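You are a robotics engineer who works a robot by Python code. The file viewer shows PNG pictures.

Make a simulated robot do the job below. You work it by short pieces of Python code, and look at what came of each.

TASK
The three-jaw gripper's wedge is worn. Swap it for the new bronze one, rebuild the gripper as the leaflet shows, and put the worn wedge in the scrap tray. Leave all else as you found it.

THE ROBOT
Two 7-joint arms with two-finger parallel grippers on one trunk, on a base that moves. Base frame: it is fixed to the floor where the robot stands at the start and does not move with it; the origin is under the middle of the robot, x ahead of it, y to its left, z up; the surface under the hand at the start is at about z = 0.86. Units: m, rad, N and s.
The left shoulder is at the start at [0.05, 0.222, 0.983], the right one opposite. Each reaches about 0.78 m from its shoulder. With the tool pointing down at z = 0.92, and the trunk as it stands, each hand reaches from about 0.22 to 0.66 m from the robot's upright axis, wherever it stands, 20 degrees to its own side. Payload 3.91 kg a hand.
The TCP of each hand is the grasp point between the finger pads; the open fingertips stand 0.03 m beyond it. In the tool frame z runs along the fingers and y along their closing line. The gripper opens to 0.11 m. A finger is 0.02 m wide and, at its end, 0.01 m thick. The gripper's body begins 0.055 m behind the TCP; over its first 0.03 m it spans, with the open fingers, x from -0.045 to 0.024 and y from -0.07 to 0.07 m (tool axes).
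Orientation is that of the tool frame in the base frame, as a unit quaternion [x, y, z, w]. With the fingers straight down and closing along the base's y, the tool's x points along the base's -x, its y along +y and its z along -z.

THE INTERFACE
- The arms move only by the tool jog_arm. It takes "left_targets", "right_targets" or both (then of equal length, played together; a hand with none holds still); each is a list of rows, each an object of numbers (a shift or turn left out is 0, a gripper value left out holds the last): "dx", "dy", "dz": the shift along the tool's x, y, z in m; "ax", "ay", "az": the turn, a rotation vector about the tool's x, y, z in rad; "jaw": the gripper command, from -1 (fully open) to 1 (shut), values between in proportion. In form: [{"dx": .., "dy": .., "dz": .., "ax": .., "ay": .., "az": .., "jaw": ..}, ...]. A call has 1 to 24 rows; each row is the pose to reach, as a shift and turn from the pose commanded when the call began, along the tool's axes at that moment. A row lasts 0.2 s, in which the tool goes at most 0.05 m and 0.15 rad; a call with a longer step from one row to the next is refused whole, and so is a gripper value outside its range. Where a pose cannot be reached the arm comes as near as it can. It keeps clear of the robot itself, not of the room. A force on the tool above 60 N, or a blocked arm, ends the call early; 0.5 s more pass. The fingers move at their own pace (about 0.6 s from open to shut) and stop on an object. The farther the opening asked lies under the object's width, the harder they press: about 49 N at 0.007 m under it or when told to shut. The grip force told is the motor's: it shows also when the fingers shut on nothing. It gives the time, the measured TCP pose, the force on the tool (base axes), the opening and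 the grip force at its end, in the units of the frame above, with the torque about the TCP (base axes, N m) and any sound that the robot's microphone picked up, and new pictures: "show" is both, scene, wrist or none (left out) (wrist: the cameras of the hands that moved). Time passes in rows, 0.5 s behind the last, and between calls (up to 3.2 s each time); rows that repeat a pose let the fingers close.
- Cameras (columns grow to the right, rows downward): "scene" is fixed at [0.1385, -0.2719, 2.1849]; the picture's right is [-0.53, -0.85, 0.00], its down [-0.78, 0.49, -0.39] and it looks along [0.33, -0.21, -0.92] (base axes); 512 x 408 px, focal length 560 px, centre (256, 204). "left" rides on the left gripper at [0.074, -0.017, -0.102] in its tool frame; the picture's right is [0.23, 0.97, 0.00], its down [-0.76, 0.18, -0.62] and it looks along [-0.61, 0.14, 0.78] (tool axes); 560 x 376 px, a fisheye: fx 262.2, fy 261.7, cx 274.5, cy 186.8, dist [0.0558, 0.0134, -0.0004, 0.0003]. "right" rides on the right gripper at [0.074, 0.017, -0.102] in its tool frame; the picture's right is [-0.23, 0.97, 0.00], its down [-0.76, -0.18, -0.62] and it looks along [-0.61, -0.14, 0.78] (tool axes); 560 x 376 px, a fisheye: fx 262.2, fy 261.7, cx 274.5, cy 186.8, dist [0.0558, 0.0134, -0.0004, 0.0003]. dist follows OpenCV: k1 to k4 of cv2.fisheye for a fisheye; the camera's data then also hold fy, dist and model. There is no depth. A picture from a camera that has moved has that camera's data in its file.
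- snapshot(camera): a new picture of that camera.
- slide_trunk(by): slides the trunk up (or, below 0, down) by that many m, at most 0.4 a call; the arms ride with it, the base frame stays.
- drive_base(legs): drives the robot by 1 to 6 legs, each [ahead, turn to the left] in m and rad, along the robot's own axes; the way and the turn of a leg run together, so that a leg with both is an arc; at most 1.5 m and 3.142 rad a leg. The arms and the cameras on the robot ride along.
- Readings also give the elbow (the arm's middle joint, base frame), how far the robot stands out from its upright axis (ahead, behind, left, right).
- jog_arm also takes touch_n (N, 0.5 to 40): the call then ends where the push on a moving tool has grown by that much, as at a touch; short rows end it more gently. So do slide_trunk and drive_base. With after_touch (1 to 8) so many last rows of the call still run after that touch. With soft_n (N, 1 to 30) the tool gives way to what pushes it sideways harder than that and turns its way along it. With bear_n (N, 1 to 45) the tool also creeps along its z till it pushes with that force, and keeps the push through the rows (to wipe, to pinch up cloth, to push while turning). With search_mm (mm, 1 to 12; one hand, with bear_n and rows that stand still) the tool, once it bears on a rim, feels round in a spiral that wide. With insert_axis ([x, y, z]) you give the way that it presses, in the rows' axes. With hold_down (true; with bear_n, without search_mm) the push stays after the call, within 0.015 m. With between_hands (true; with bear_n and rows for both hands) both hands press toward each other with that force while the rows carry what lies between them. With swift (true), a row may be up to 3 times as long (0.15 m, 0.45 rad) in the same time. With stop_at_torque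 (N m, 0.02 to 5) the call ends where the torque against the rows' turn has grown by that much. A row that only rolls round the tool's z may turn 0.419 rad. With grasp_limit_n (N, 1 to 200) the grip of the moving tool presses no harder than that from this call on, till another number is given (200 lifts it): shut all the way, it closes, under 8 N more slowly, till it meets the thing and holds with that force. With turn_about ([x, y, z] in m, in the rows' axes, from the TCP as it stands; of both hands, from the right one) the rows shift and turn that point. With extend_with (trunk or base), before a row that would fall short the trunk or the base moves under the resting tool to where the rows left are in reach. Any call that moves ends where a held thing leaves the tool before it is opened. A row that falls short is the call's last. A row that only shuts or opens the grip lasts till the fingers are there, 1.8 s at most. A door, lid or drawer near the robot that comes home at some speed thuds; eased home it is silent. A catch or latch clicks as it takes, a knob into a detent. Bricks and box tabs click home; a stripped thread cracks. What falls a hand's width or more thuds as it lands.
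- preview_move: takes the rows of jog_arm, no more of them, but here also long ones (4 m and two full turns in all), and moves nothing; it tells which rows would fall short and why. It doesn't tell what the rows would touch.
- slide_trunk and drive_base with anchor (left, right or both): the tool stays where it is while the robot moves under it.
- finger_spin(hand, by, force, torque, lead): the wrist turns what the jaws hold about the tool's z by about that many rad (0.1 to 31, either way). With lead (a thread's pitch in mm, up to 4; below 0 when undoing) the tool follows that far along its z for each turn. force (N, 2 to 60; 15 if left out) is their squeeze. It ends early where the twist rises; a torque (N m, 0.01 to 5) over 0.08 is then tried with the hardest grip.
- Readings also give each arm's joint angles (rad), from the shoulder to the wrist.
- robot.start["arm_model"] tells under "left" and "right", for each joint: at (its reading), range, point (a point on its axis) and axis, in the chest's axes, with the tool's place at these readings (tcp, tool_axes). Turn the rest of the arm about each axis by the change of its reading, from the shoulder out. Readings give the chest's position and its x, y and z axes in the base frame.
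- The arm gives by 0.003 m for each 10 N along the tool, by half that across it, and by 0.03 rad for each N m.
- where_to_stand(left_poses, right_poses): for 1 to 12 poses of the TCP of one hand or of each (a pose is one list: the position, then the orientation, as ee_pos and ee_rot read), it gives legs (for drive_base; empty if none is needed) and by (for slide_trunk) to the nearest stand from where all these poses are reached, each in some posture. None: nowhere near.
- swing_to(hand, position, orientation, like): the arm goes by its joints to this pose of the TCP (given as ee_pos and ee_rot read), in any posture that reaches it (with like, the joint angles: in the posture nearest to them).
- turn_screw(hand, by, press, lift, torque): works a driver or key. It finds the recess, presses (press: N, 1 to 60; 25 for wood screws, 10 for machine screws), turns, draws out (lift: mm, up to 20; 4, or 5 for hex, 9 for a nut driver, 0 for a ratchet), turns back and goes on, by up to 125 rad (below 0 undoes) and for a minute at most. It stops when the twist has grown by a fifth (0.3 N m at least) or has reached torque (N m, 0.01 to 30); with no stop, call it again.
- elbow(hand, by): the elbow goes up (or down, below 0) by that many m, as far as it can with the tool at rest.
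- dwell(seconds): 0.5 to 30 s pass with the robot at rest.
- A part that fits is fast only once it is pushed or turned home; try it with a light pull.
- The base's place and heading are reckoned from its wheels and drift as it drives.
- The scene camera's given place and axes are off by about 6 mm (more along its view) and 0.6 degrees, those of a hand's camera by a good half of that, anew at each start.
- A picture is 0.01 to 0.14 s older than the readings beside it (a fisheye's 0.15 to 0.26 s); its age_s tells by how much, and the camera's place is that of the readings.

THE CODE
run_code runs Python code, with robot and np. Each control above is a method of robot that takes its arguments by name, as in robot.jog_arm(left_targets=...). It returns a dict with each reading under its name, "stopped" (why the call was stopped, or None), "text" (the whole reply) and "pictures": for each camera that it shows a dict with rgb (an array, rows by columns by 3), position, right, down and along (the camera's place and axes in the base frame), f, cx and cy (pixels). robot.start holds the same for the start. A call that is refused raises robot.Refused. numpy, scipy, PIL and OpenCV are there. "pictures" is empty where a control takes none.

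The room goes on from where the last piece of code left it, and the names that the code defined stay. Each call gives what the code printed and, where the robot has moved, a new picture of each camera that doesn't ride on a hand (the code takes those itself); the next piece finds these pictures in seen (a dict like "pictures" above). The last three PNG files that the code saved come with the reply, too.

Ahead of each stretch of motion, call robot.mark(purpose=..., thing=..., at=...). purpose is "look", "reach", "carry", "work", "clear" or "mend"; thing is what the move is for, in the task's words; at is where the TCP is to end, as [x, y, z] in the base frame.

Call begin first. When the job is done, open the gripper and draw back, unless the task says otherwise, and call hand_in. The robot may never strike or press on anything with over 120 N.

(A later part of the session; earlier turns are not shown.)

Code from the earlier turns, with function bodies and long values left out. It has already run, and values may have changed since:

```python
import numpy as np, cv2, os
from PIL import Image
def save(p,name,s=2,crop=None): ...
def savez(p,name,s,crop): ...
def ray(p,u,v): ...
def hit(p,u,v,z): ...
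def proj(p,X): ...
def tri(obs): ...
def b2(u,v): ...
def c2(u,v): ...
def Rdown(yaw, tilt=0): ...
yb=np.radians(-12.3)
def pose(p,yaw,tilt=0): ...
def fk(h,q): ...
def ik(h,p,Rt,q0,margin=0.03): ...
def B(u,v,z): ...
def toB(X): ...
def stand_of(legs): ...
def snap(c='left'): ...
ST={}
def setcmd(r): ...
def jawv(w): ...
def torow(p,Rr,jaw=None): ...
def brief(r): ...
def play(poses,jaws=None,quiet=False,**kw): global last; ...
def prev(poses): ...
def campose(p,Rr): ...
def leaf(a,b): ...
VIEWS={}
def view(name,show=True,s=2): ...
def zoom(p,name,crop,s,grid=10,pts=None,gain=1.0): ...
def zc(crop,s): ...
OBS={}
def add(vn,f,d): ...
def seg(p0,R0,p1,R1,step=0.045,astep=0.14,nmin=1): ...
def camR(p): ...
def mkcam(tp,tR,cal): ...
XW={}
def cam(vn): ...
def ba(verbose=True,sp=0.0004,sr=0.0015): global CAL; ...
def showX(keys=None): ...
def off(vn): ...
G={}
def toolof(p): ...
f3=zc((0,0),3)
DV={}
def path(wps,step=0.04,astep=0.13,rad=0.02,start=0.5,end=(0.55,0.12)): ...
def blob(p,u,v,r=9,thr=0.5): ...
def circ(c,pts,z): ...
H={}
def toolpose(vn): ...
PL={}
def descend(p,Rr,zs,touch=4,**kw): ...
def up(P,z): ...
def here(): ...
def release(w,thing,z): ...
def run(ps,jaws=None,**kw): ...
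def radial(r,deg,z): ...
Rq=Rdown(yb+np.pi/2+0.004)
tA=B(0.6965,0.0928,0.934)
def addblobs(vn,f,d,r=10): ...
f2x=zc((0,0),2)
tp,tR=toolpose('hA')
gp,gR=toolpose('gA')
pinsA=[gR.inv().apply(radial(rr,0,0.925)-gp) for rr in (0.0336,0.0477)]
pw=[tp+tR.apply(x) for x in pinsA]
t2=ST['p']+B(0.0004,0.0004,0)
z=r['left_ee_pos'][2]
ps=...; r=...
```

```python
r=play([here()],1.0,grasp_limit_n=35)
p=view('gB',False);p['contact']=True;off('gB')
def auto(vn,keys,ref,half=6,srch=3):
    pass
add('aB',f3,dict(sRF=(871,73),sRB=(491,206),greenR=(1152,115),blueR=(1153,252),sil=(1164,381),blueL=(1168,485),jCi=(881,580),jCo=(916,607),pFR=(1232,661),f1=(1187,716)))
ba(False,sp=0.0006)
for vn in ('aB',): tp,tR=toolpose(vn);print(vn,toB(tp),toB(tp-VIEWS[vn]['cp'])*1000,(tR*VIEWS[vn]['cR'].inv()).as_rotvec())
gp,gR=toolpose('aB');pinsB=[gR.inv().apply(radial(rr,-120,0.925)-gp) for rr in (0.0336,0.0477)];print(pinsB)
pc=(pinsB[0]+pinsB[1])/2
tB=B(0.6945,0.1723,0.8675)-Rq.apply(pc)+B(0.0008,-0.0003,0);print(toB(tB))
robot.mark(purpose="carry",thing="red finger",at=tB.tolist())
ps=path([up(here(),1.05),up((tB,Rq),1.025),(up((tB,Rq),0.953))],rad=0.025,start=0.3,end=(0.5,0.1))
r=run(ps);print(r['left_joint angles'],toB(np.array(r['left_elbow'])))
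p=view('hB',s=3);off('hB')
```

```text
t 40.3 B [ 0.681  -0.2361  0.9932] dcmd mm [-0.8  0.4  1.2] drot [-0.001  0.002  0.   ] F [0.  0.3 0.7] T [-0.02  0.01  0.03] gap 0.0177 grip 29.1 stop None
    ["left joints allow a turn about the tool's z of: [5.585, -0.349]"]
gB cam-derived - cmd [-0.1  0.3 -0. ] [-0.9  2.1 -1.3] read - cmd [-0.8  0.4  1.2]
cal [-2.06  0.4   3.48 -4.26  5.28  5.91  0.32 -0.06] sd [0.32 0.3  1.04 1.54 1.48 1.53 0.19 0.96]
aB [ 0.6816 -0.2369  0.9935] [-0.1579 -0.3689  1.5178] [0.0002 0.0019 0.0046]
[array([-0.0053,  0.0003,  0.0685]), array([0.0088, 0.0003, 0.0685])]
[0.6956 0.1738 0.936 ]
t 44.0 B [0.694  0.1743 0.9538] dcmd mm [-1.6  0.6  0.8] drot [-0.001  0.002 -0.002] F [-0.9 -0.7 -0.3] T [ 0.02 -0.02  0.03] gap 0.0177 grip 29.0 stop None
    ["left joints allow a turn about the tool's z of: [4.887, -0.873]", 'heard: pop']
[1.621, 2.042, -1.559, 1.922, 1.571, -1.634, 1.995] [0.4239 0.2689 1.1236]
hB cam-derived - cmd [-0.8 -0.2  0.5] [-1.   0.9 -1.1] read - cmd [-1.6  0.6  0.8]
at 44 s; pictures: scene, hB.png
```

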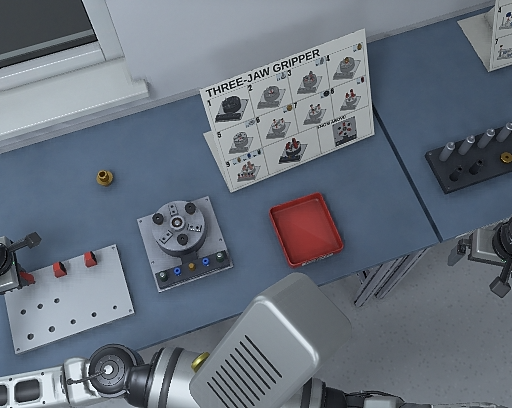

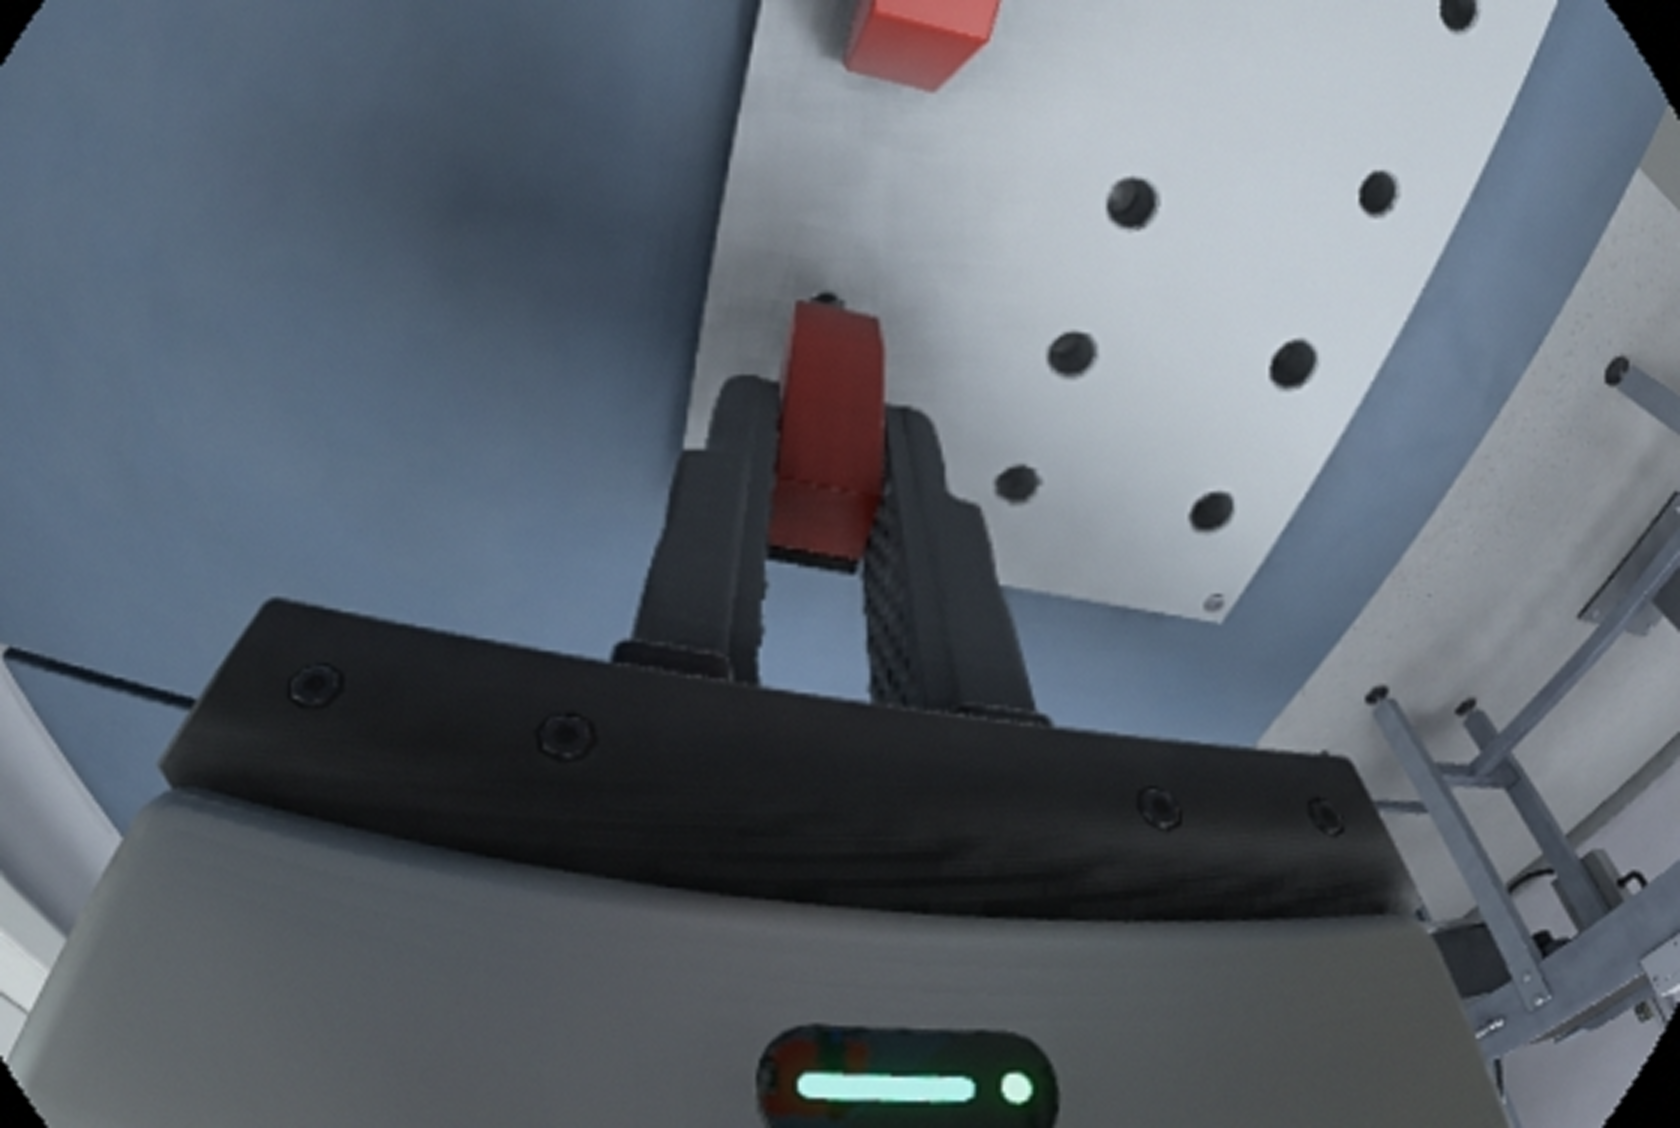

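```python
addblobs('hB',f3,dict(f3=(1378,192),f4=(1293,363),f5=(1211,510),m1=(1133,203),m2=(1072,354),m3=(1018,483)),r=12)
addblobs('hA',f3,dict(f5=(1098,691)))
ba(False,sp=0.0006);showX(['h1a','h2a','f1','f2','f3','f4','f5','m1'])
for k in ('m1','m2','m3','f3','f4','f5'): print(k,circ(cam('hB'),H[k],0.8745))
tp,tR=toolpose('hB');print(toB(tp),toB(tp-ST['p'])*1000)
pw=[tp+tR.apply(x) for x in pinsB];print([toB(x) for x in pw])
print('hole near edge',toB(hit(cam('hB'),*f3(828,291),0.8745)))
h3=XW['h2a']+B(-0.0007,0.075,0)
d=h3-pw[1];d[2]=0;print(toB(d))
if np.linalg.norm(d)<0.0025:
    r=descend(ST['p']+0.7*d,Rq,[0.947,0.943,0.939,0.935,0.932,0.929])
    p=view('dB',False);p['contact']=True
```

```text
cal [-2.03  0.42  3.45 -4.27  5.21  5.84  0.33 -0.06] sd [0.31 0.29 1.03 1.52 1.44 1.42 0.19 0.96]
h1a [0.6961 0.0155 0.8757] 2
h2a [0.6953 0.0905 0.8741] 3
f1 [ 0.5722 -0.0032  0.8744] 6
f2 [0.5722 0.0467 0.8746] 5
f3 [0.5716 0.0964 0.8747] 3
f4 [0.571  0.1464 0.8745] 2
f5 [0.5707 0.1963 0.8747] 2
m1 [0.6332 0.122  0.8745] 3
m1 (array([0.6332, 0.122 ]), np.float64(0.012381556713686497))
m2 (array([0.6329, 0.1621]), np.float64(0.012443269988264847))
m3 (array([0.6326, 0.2022]), np.float64(0.012459570947632996))
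f3 (array([0.5713, 0.0964]), np.float64(0.011556308927434238))
f4 (array([0.5709, 0.1465]), np.float64(0.014454274039601481))
f5 (array([0.5702, 0.2764]), np.float64(0.014544916996451055))
[0.6948 0.1735 0.9534] [-0.8075 -0.3038  0.3795]
[array([0.6945, 0.1787, 0.8849]), array([0.6944, 0.1646, 0.8849])]
hole near edge [0.6954 0.1615 0.8745]
[0.0002 0.001  0.    ]
t 45.9 B [0.6949 0.1742 0.9338] dcmd mm [-0.8 -0.2  0.5] drot [-0.003  0.    -0.002] F [ 0.1 -0.5  0.6] T [ 0.   -0.06  0.  ] gap 0.0177 grip 29.0 stop stopped in row 6 (left hand): the force on the tool changed by as much
    ["left joints allow a turn about the tool's z of: [4.887, -0.873]"]
at 46 s; pictures: scene
```

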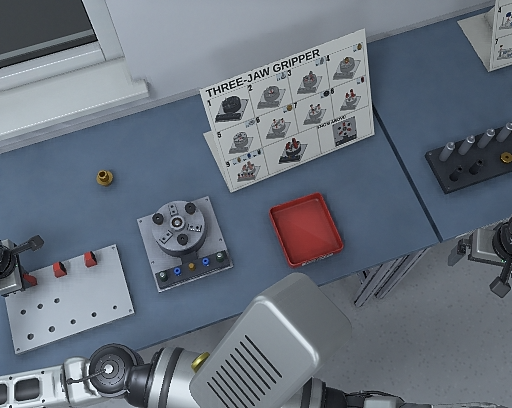

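```python
PL['B']=here()
def ring(c0,d,z,n=60):
    a=np.linspace(0,2*np.pi,n,endpoint=False)
    return np.c_[c0[0]+d/2*np.cos(a),c0[1]+d/2*np.sin(a),np.full(n,z)]
def ov(vn,ctr,rings,half=26,s=12,gain=1.5,zc_=None,n=28):
    c=cam(vn);q=proj(c,[ctr[0],ctr[1],zc_ or np.mean([z for d,z in rings])]);x0=int(np.clip(q[0]-half,0,560-2*half));y0=int(np.clip(q[1]-half,0,376-2*half))
    im=c['rgb'][y0:y0+2*half,x0:x0+2*half];im=(255*(im/255.)**(1/gain)).astype(np.uint8)
    im=np.array(Image.fromarray(im).resize((2*half*s,2*half*s),Image.BICUBIC))
    cols=[(0,255,0),(255,0,0),(0,255,255),(255,0,255),(255,255,0),(255,255,255)]
    for (d,z),col in zip(rings,cols):
        for u,v in proj(c,ring(ctr,d,z,n)): cv2.circle(im,(int(round((u-x0+.5)*s)),int(round((v-y0+.5)*s))),2,col,-1)
    return im
rg=[(0.024,0.9527),(0.024,0.9447),(0.016,0.928),(0.016,0.938)]
Image.fromarray(np.vstack([np.hstack([ov('aB',XW['nutL'],rg),ov('v2',XW['nutR'],rg)]),np.hstack([ov('gA',XW['nutL'],rg),ov('gC',XW['nutF'],rg)])])).save('a.png')
rg=[(0.037,0.945),(0.037,0.928),(0.024,0.945),(0.125,0.928)]
Image.fromarray(np.hstack([ov('gA',XW['rod'],rg,half=60,s=6,n=50),ov('v0',XW['rod'],rg,half=60,s=6,n=50)])).save('b.png')
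zoom(VIEWS['leaf'],'c.png',(200,100,340,155),11)
```

```text
at 46 s; pictures: a.png, b.png, c.png
```

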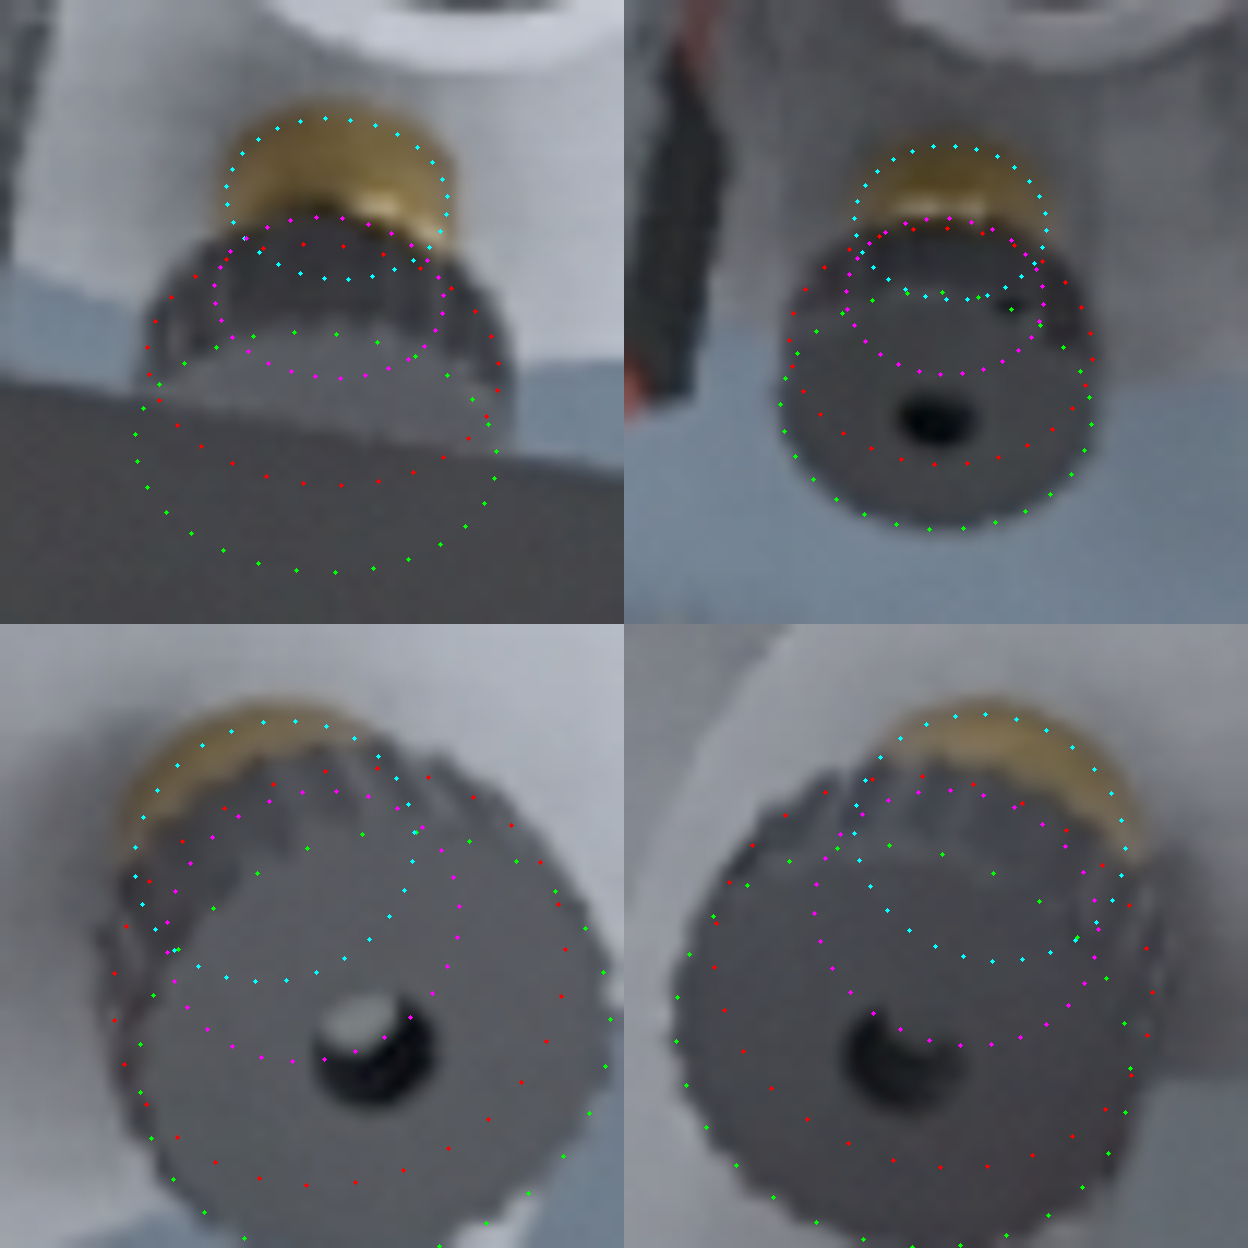

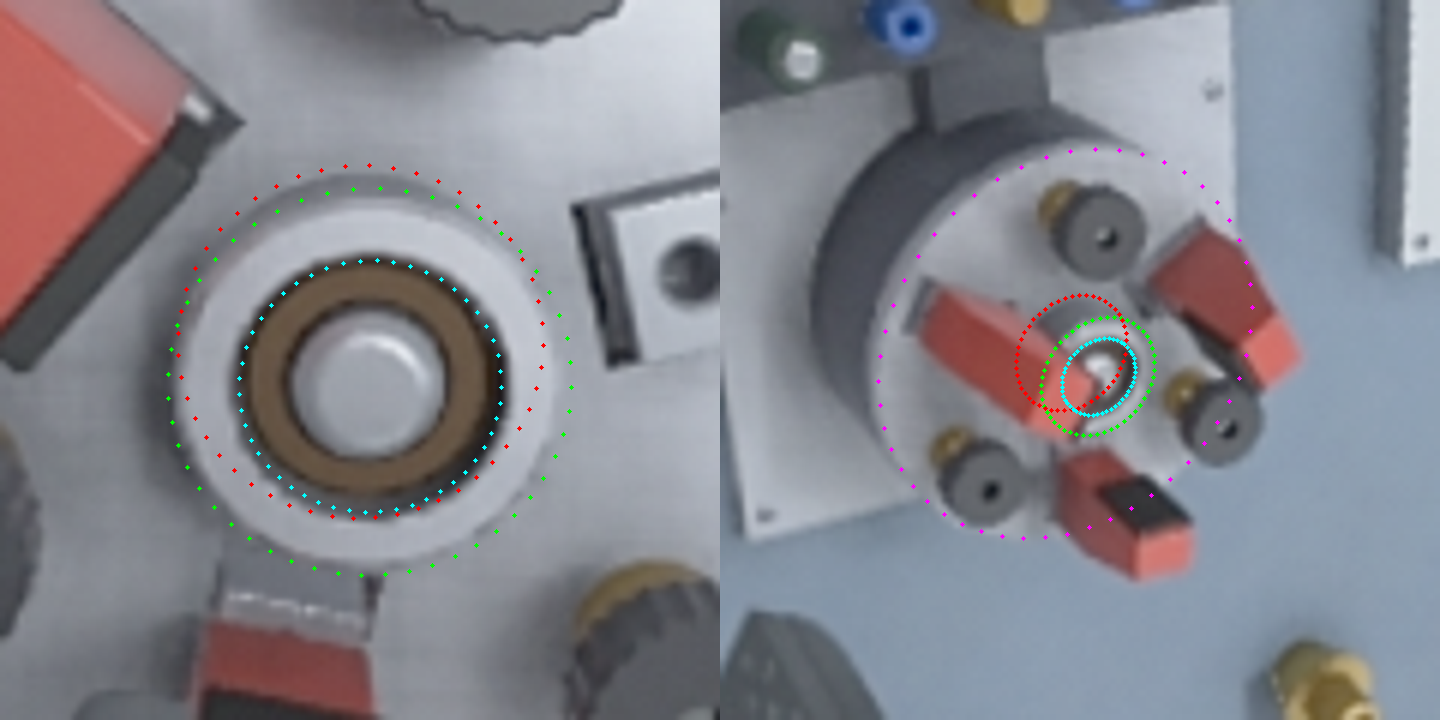

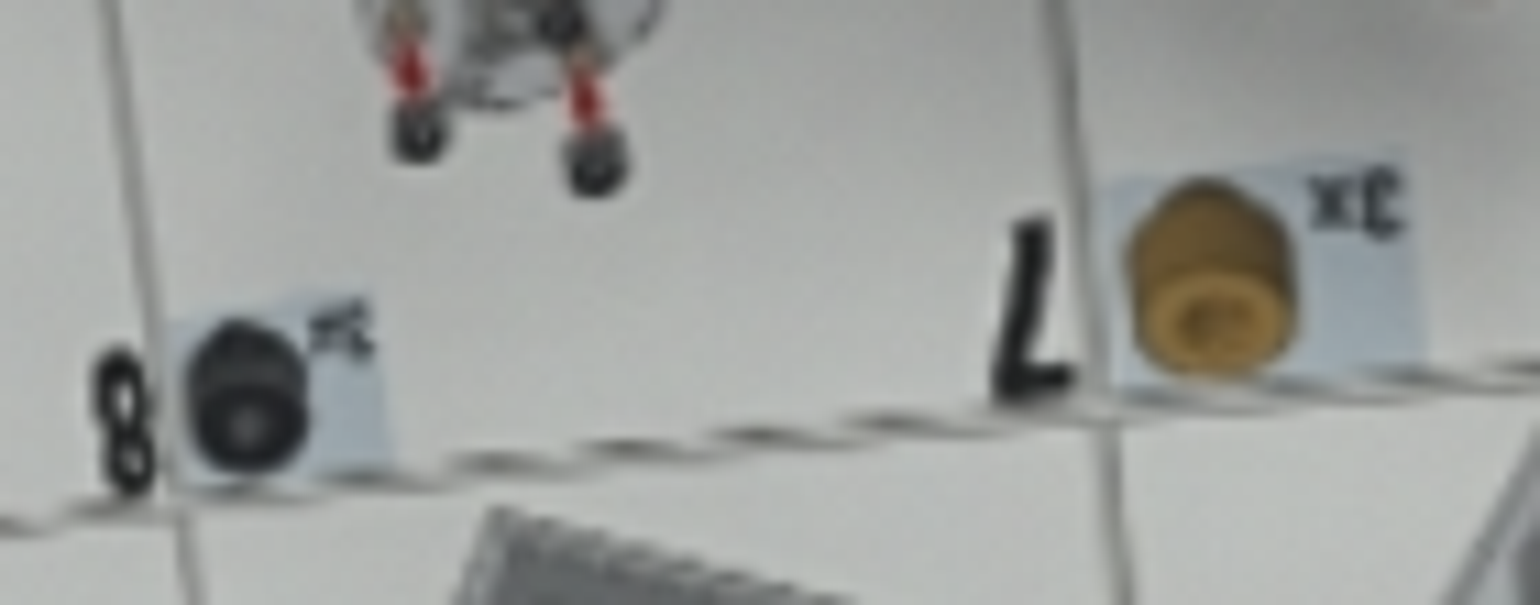

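```python
BIAS=B(0.0006,0,0)   # command minus reached, as seen so far
def nutpos(deg,z): return radial(0.0457,deg,z)
for k,dg in (('nutF',180),('nutL',60),('nutR',-60)): print(k,toB(XW[k]),toB(nutpos(dg,0.95)))
G['nL']=(nutpos(60,0.9712)+BIAS,Rdown(yb+np.radians(45)))
ps=path([up(here(),1.0),up(G['nL'],1.005),G['nL']],rad=0.025);print(len(ps));prev(ps)
release(0.038,"red finger",0.985)
robot.mark(purpose="reach",thing="black nut",at=G['nL'][0].tolist())
r=run(ps);print(r['left_joint angles'])
p=view('anL',s=3);off('anL')
```

```text
nutF [ 0.6544 -0.2029  0.9527] [ 0.6546 -0.2034  0.95  ]
nutL [ 0.7231 -0.1625  0.9524] [ 0.7227 -0.1631  0.95  ]
nutR [ 0.7232 -0.242   0.9534] [ 0.7236 -0.2422  0.95  ]
13
every row is in reach
t 49.5 B [ 0.7238 -0.1629  0.9713] dcmd mm [0.6 0.1 0.1] drot [-0.001  0.002  0.005] F [ 0.1  0.1 -0.3] T [-0.01  0.01 -0.01] gap 0.0375 grip 0.1 stop None
    ["left joints allow a turn about the tool's z of: [5.061, -0.698]"]
[1.539, 1.084, -1.443, 1.92, 1.592, -1.669, 2.169]
anL cam-derived - cmd [0.1 0.2 0.2] [-0.5  1.   3.1] read - cmd [0.6 0.1 0.1]
at 49 s; pictures: scene, anL.png
```

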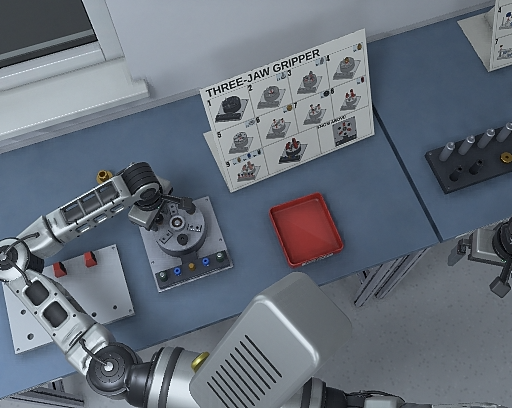

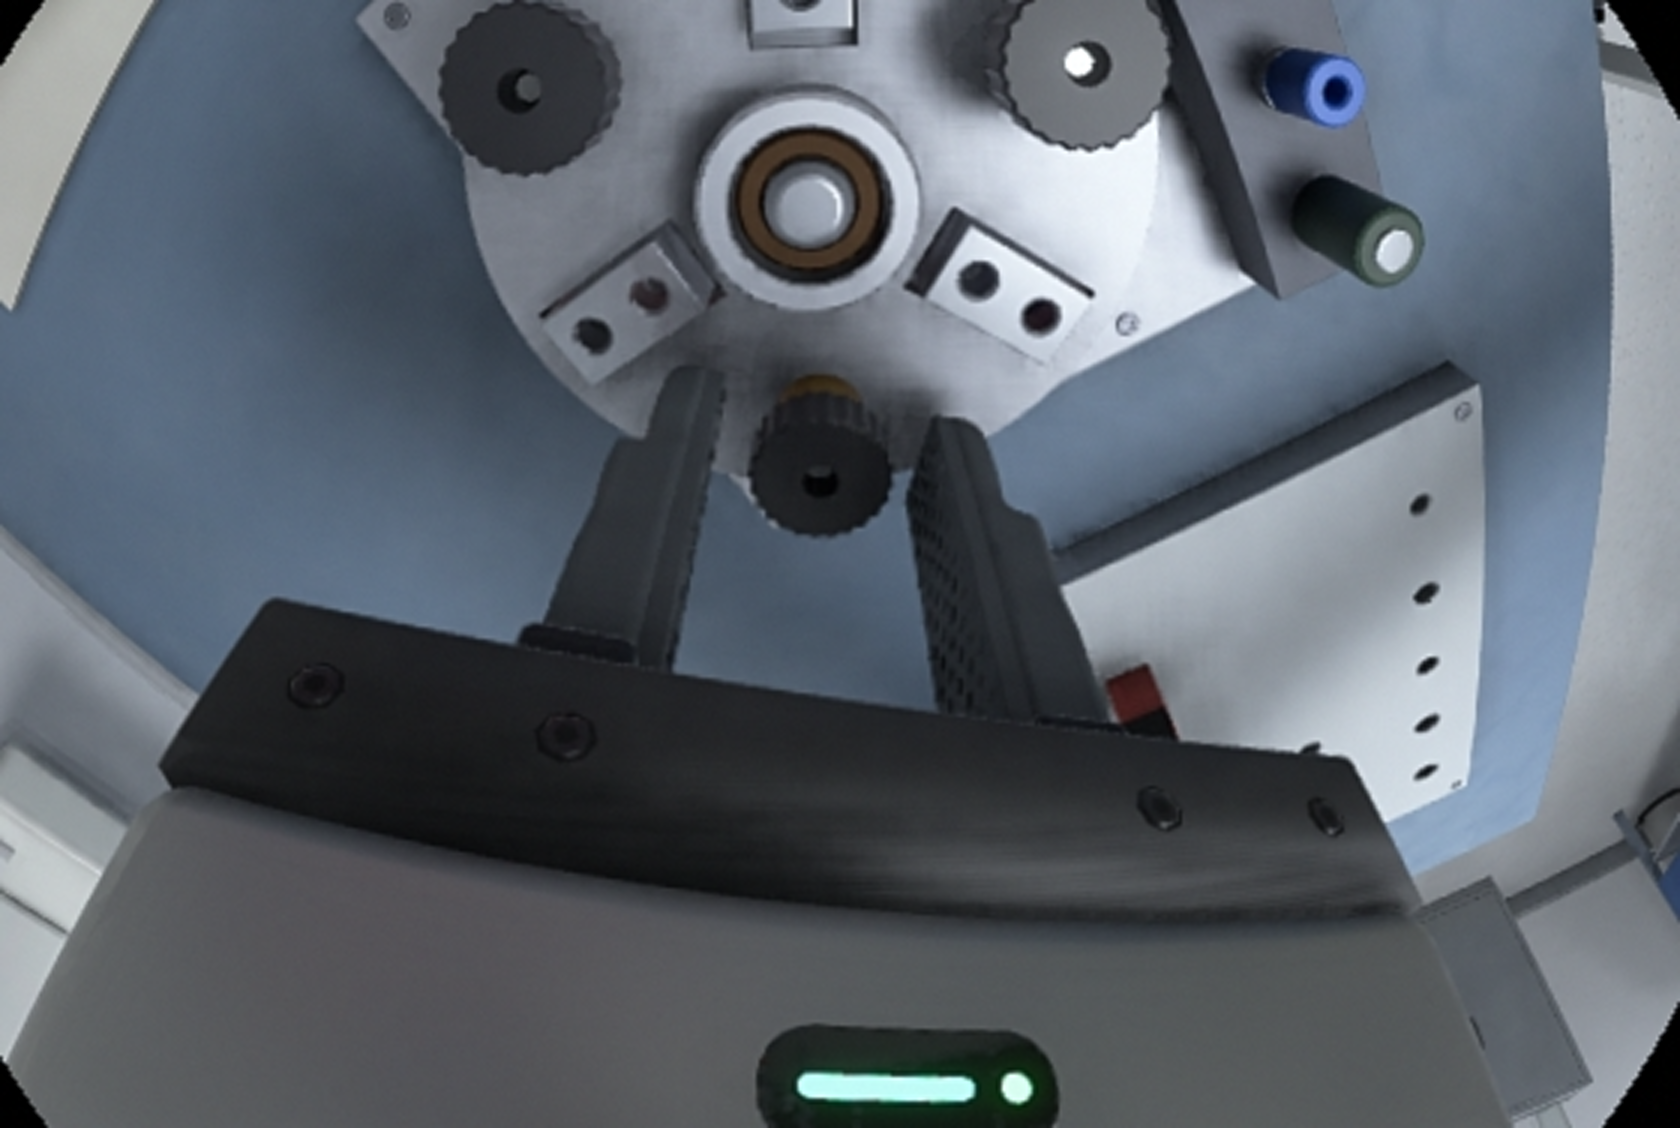

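```python
add('anL',f3,dict(nutR=(520,90),nutF=(1088,63),nutL=(820,481),rod=(808,204),sRB=(397,15),sLF=(1127,323),jCi=(978,280),jCo=(1041,316),jAi=(648,295),jAo=(593,336),blueL=(1336,92),pFR=(1463,411)))
addblobs('anL',f3,dict(f1=(1420,504),f2=(1426,593),f3=(1428,665)),r=7)
r=play([here()],1.0,grasp_limit_n=35)
p=view('gnL',False);p['contact']=True
p0,R0=here()
robot.mark(purpose="work",thing="black nut",at=(p0+[0,0,0.02]).tolist())
r=descend(p0,R0,p0[2]+np.array([0.002,0.005,0.01,0.015,0.019,0.02]),touch=14)
p=view('unL',s=3)
```

```text
t 50.2 B [ 0.7235 -0.1629  0.9712] dcmd mm [0.2 0.1 0. ] drot [ 0.001 -0.002 -0.001] F [0.4 0.5 0.2] T [0.05 0.04 0.02] gap 0.0243 grip 31.3 stop None
    ["left joints allow a turn about the tool's z of: [5.061, -0.698]"]
t 51.5 B [ 0.7235 -0.1628  0.9713] dcmd mm [0.2 0.2 0.5] drot [ 0.     0.    -0.001] F [0.4 0.2 0.4] T [ 0.03  0.07 -0.03] gap 0.0243 grip 31.6 stop stopped in row 4 (left hand): the force on the tool changed by as much
    ["left joints allow a turn about the tool's z of: [5.061, -0.698]"]
at 52 s; pictures: scene, unL.png
```

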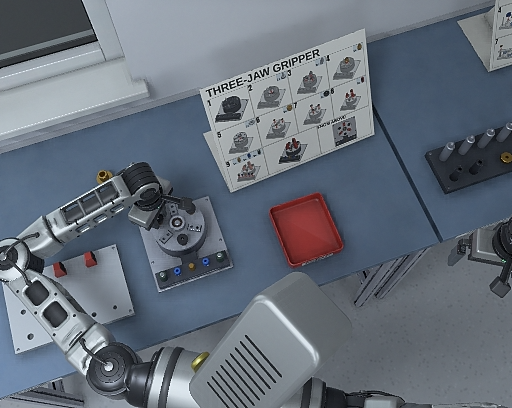

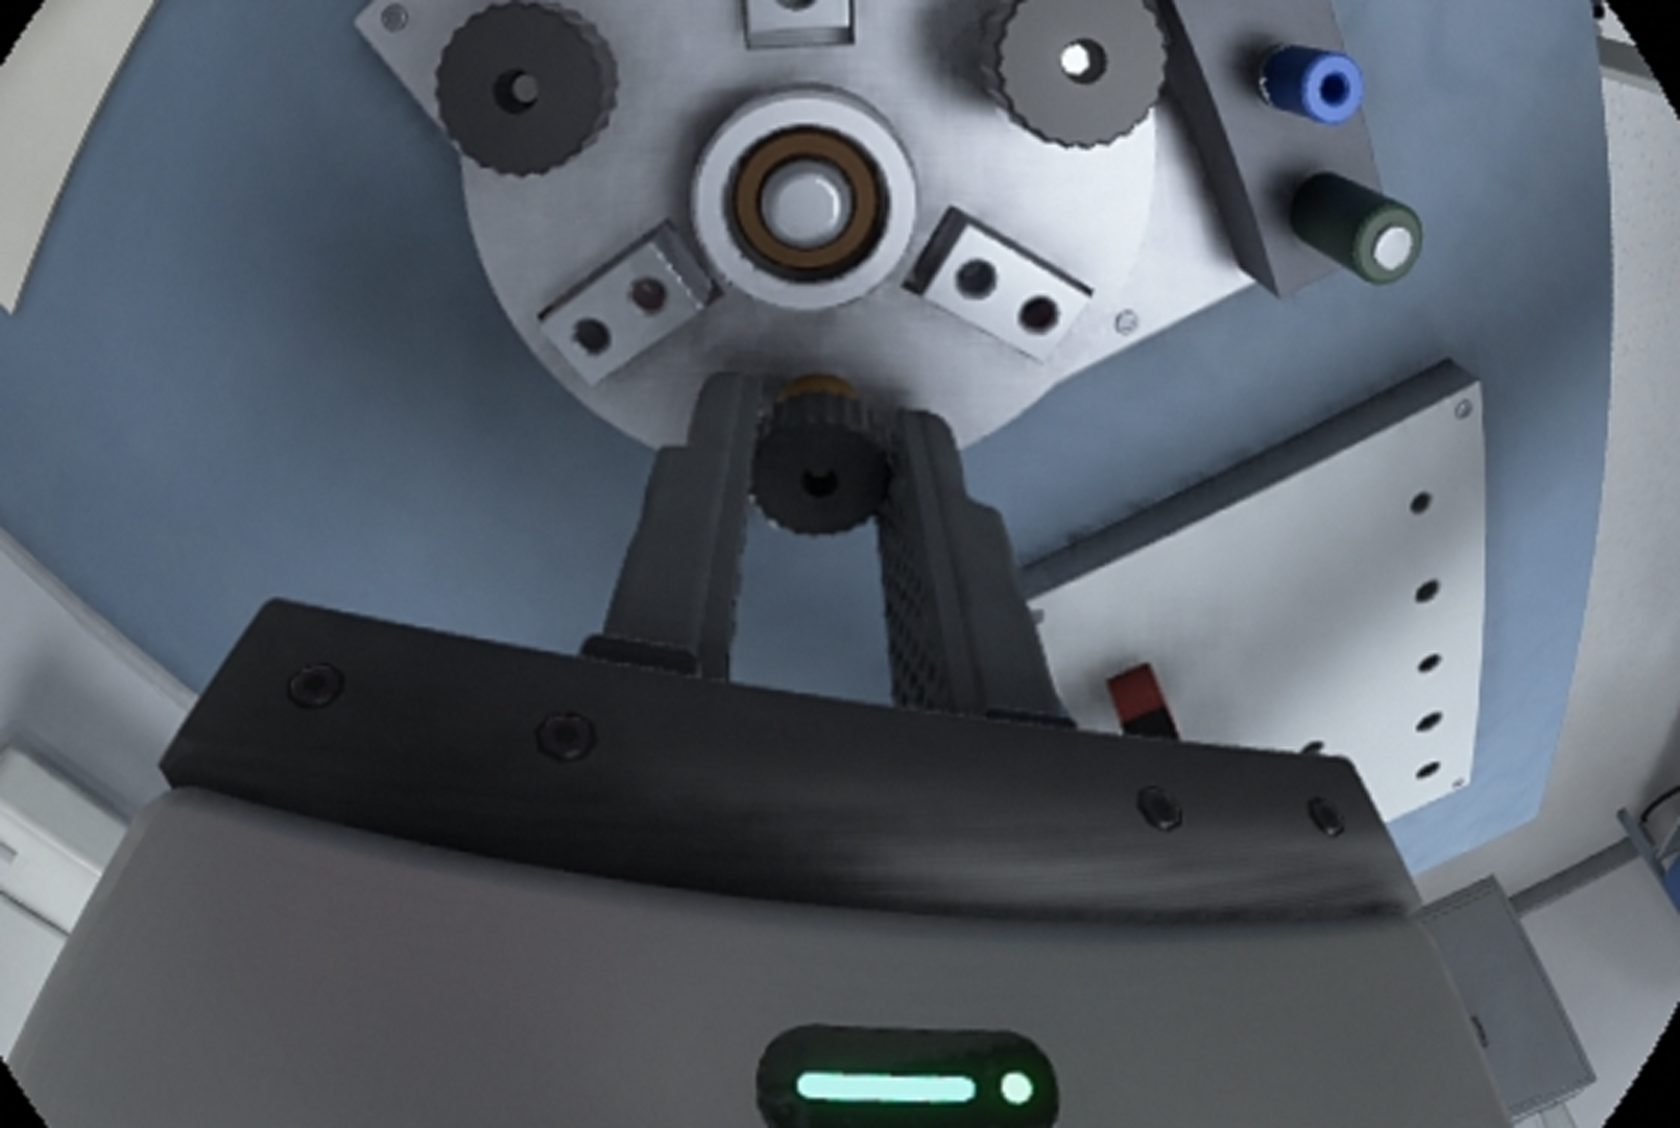

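```python
ba(False,sp=0.0006);showX(['rod','nutF','nutL','nutR','jCi','jCo'])
for k in ('jAi','jAo'): x=toB(hit(cam('anL'),*OBS[k]['anL'],0.9325));d=x[:2]-toB(XW['rod'])[:2];print(k,x,np.linalg.norm(d),np.degrees(np.arctan2(d[1],d[0])))
rg=[(0.035,0.9435),(0.035,0.928),(0.025,0.9435),(0.0215,0.9425)]
Image.fromarray(np.vstack([np.hstack([ov('anL',XW['rod'],rg,half=44,s=8,n=36),ov('aB',XW['rod'],rg,half=44,s=8,n=36)]),np.hstack([ov('v2',XW['rod'],rg,half=44,s=8,n=36),ov('v1',XW['rod'],rg,half=44,s=8,n=36)])])).save('a.png')
```

```text
cal [-1.91  0.63  3.32 -4.07  4.16  5.96  0.35 -0.05] sd [0.29 0.26 1.03 1.34 1.29 1.38 0.19 0.96]
rod [ 0.7003 -0.2024  0.944 ] 6
nutF [ 0.6544 -0.2026  0.953 ] 6
nutL [ 0.7232 -0.1623  0.9526] 7
nutR [ 0.7232 -0.2418  0.9537] 6
jCi [ 0.683  -0.1732  0.9325] 4
jCo [ 0.6758 -0.1611  0.9326] 5
jAi [ 0.735  -0.2023  0.9325] 0.03470812066728503 0.24743465763628214
jAo [ 0.7487 -0.2019  0.9325] 0.04844404900179022 0.6776286099410247
at 52 s; pictures: a.png
```

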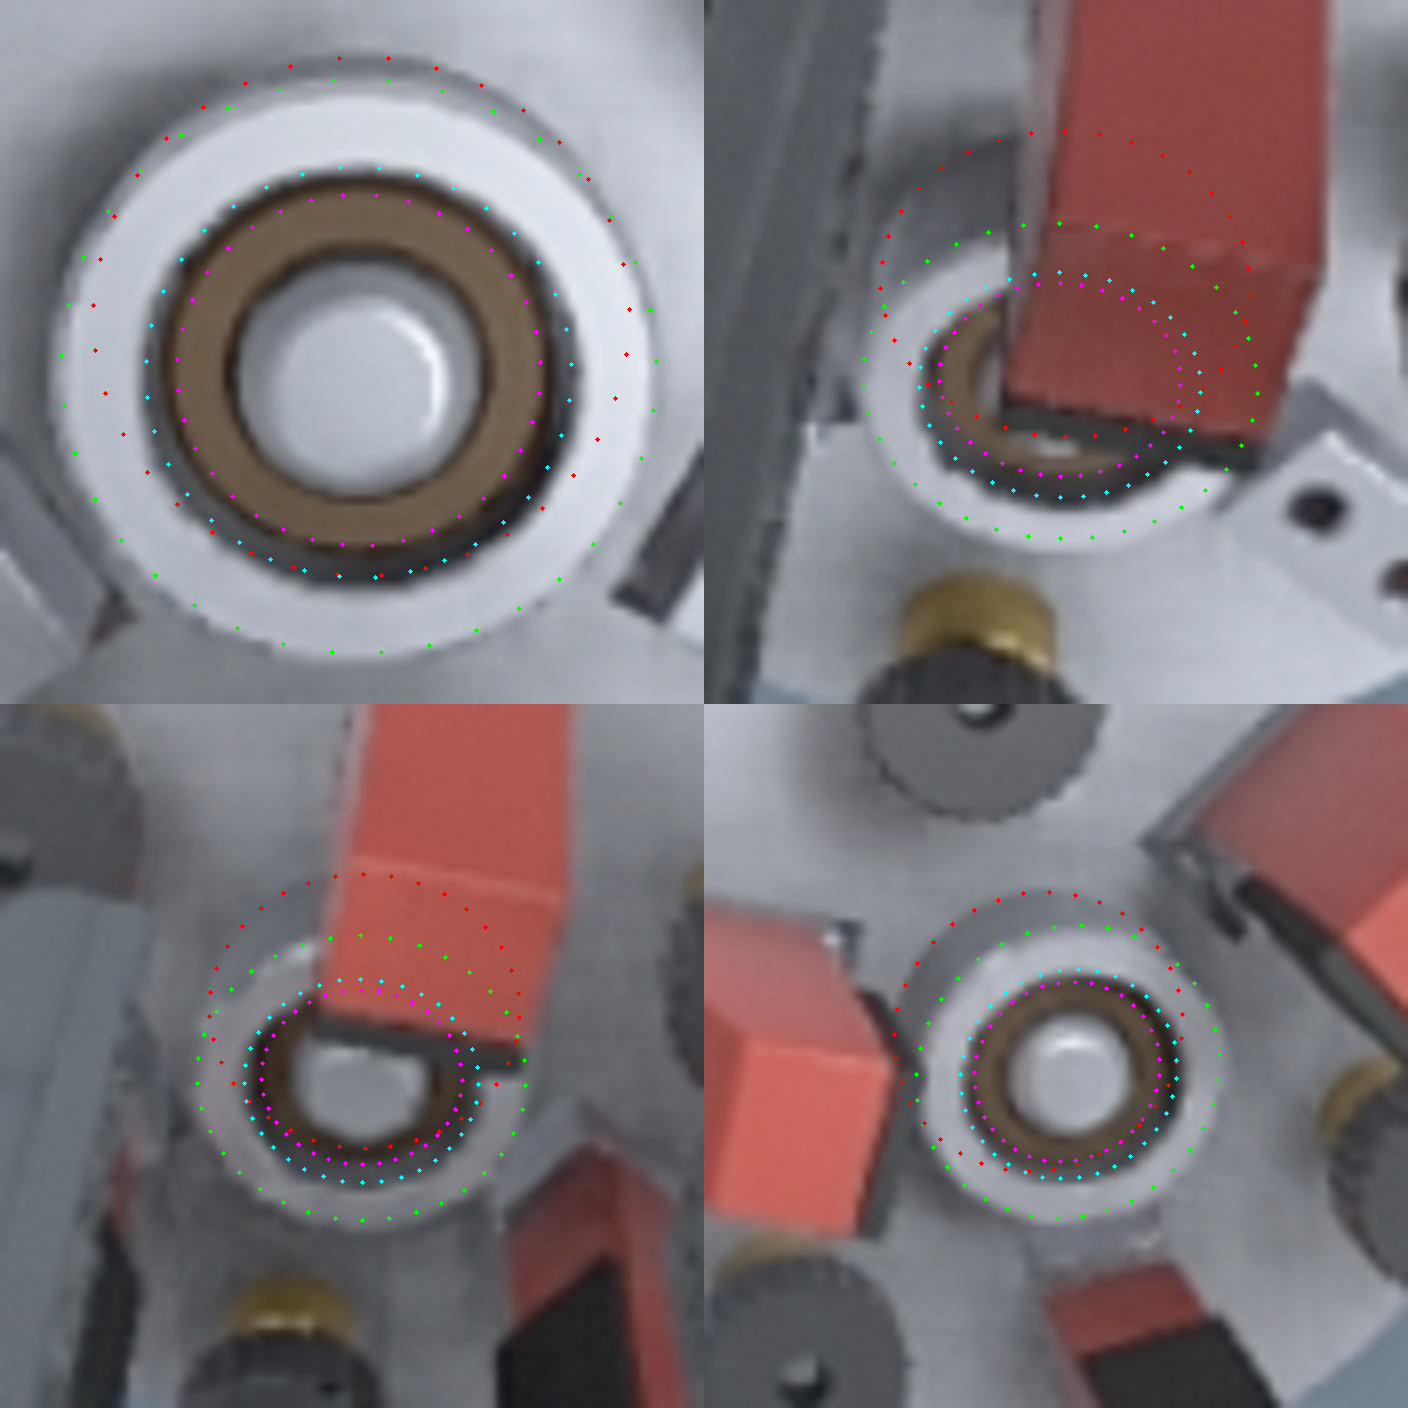

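```python
robot.mark(purpose="work",thing="black nut",at=ST['p'].tolist())
r=robot.finger_spin(hand='left',by=-6.283,force=20,torque=0.6,lead=-1.0);last=r
print(r['text']);brief(r)
p=view('s1',s=3);p['contact']=True
```

```text
time: 120.3
left_ee_pos: [0.6718, -0.3124, 0.9718]
left_ee_rot: [-0.432, 0.902, -0.003, 0.001]
left_wrist_force: [0.4, -0.7, 0.4]
left_mean force: [0.05, 0.04, -0.06]
left_wrist_torque: [0.0, 0.0, -0.01]
left_finger_gap: 0.0586
left_grip_force: 0.0
left_joint angles: [1.243, 1.04, -1.068, 1.925, 1.484, -1.822, 2.484]
left_elbow: [0.6585, -0.036, 1.0905]
right_ee_pos: [0.172, -0.7898, 1.1719]
right_ee_rot: [0.369, 0.929, 0.001, 0.0]
right_wrist_force: [0.9, -0.2, 0.0]
right_mean force: [0.02, -0.07, 0.2]
right_wrist_torque: [0.0, 0.02, 0.01]
right_finger_gap: 0.1099
right_grip_force: 0.1
right_joint angles: [-0.175, 2.18, 0.405, 1.576, 2.18, -1.728, 0.234]
right_elbow: [-0.065, -0.6338, 1.3029]
trunk travel left (down, up): [-0.376, 0.106]
robot x, y, heading: [0.1792, -0.227, -0.753]
stands out: [0.471, 0.293, 0.541, 0.53]
chest position: [0.1801, -0.2302, 1.1346]
chest axes: [[0.7271, -0.6866, 0.0], [0.6866, 0.7271, 0.0], [0.0, 0.0, 1.0]]
fingers rolled: -4.538
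strokes: 6
t 120.3 B [ 0.7229 -0.1621  0.9718] dcmd mm [-0.3  0.9  1. ] drot [-0.005 -0.004  0.323] F [ 0.5 -0.6  0.4] T [ 0.    0.   -0.01] gap 0.0586 grip 0.0 stop None
    ['fingers rolled: -4.538', 'strokes: 6']
at 120 s; pictures: scene, s1.png
```

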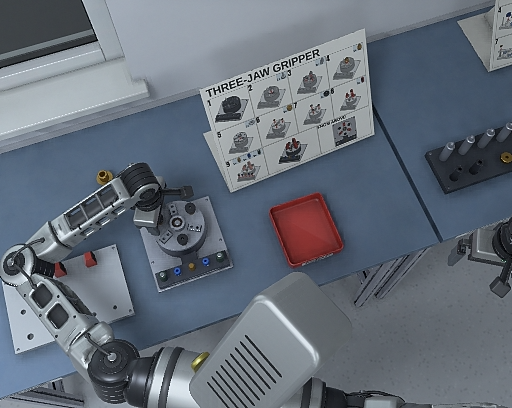

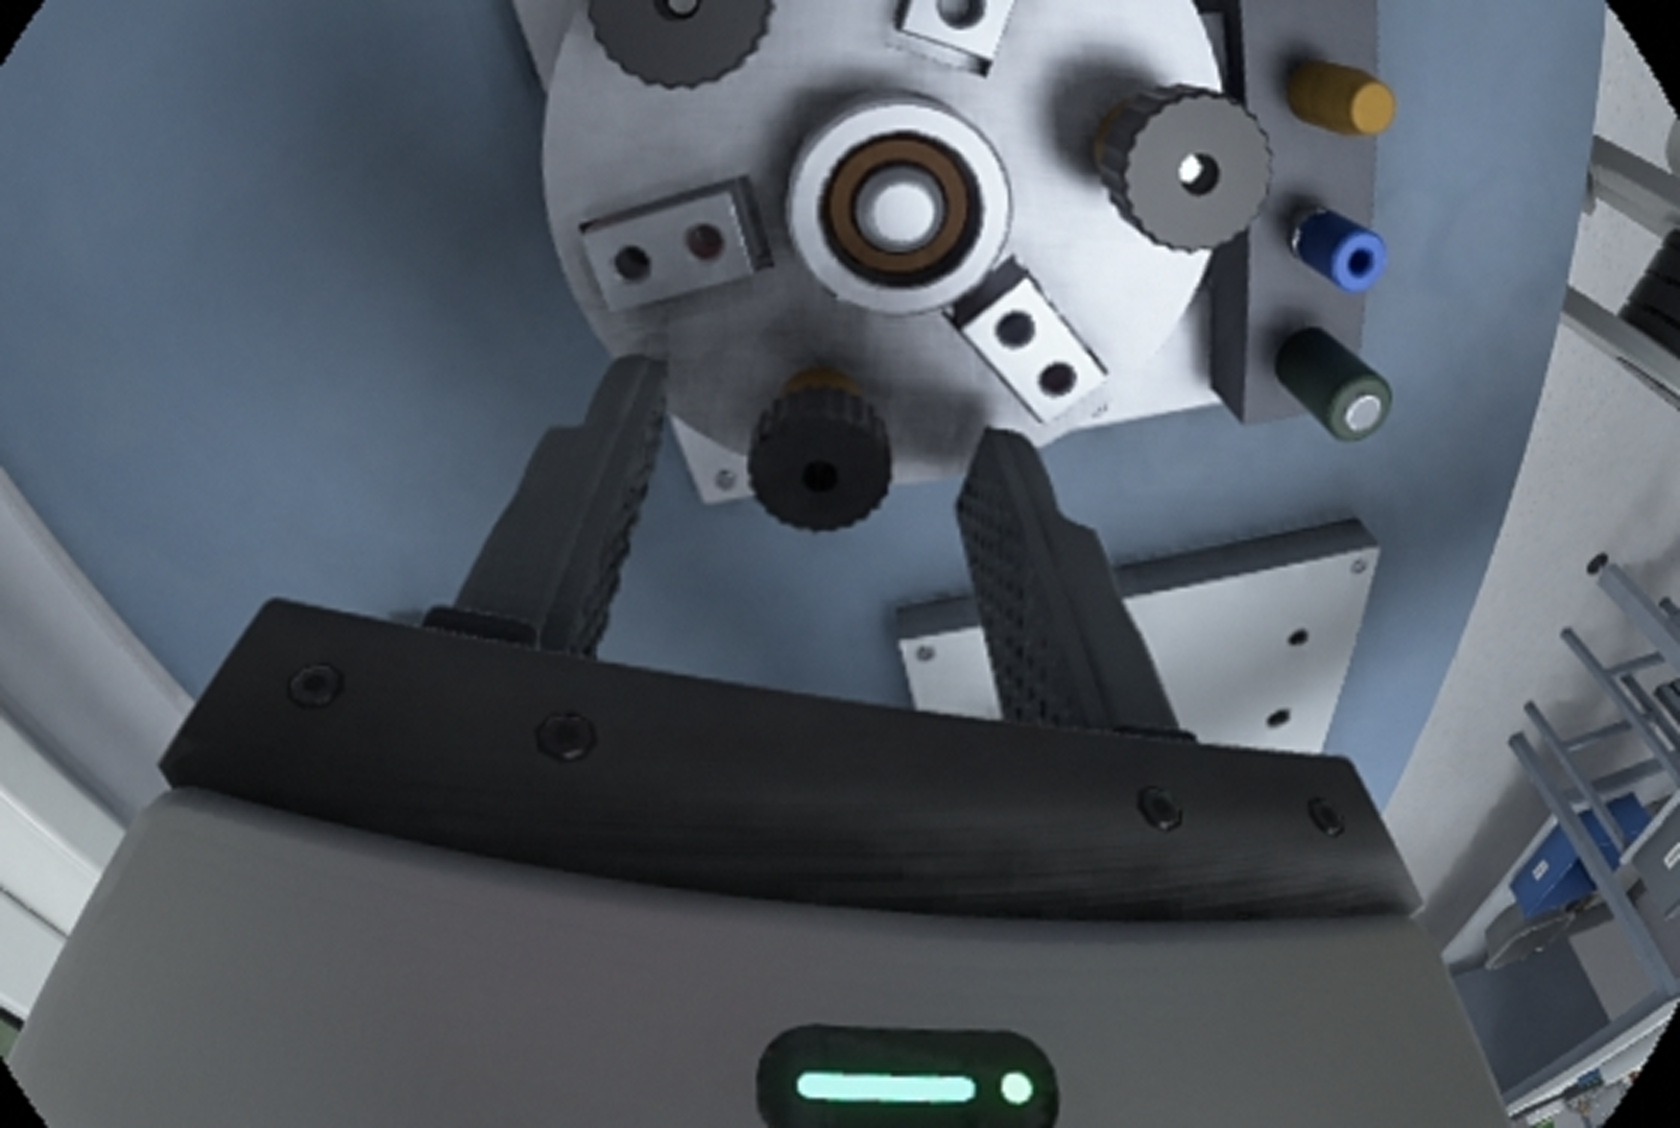

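```python
setcmd(last)
add('s1',f3,dict(nutF=(1199,173),rod=(901,210),sLB=(725,479),jCi=(1015,328),jCo=(1057,379),jAi=(705,241),jAo=(632,263),blueL=(1359,262),sil=(1373,108),pFR=(1358,566),pBR=(925,653)))
addblobs('s1',f3,dict(f1=(1298,637),f2=(1279,718)),r=7)
ba(False,sp=0.0006);print(DV['s1']*1000,toB(toolpose('s1')[0]),toB(toolpose('anL')[0]))
rg=[(0.0245,0.9526),(0.006,0.9526),(0.0245,0.9426),(0.017,0.928)]
Image.fromarray(np.hstack([ov('anL',XW['nutL'],rg,half=32,s=12,gain=2),ov('s1',XW['nutL'],rg,half=32,s=12,gain=2)])).save('a.png')
```

```text
cal [-1.88  0.74  3.23 -3.77  3.52  5.97  0.36 -0.04] sd [0.27 0.25 1.03 1.24 1.2  1.33 0.19 0.96]
[ 0.0887 -0.3958 -0.4277 -0.579  -0.8476  0.2171] [ 0.7228 -0.1628  0.9714] [ 0.7225 -0.1637  0.9703]
at 120 s; pictures: a.png
```

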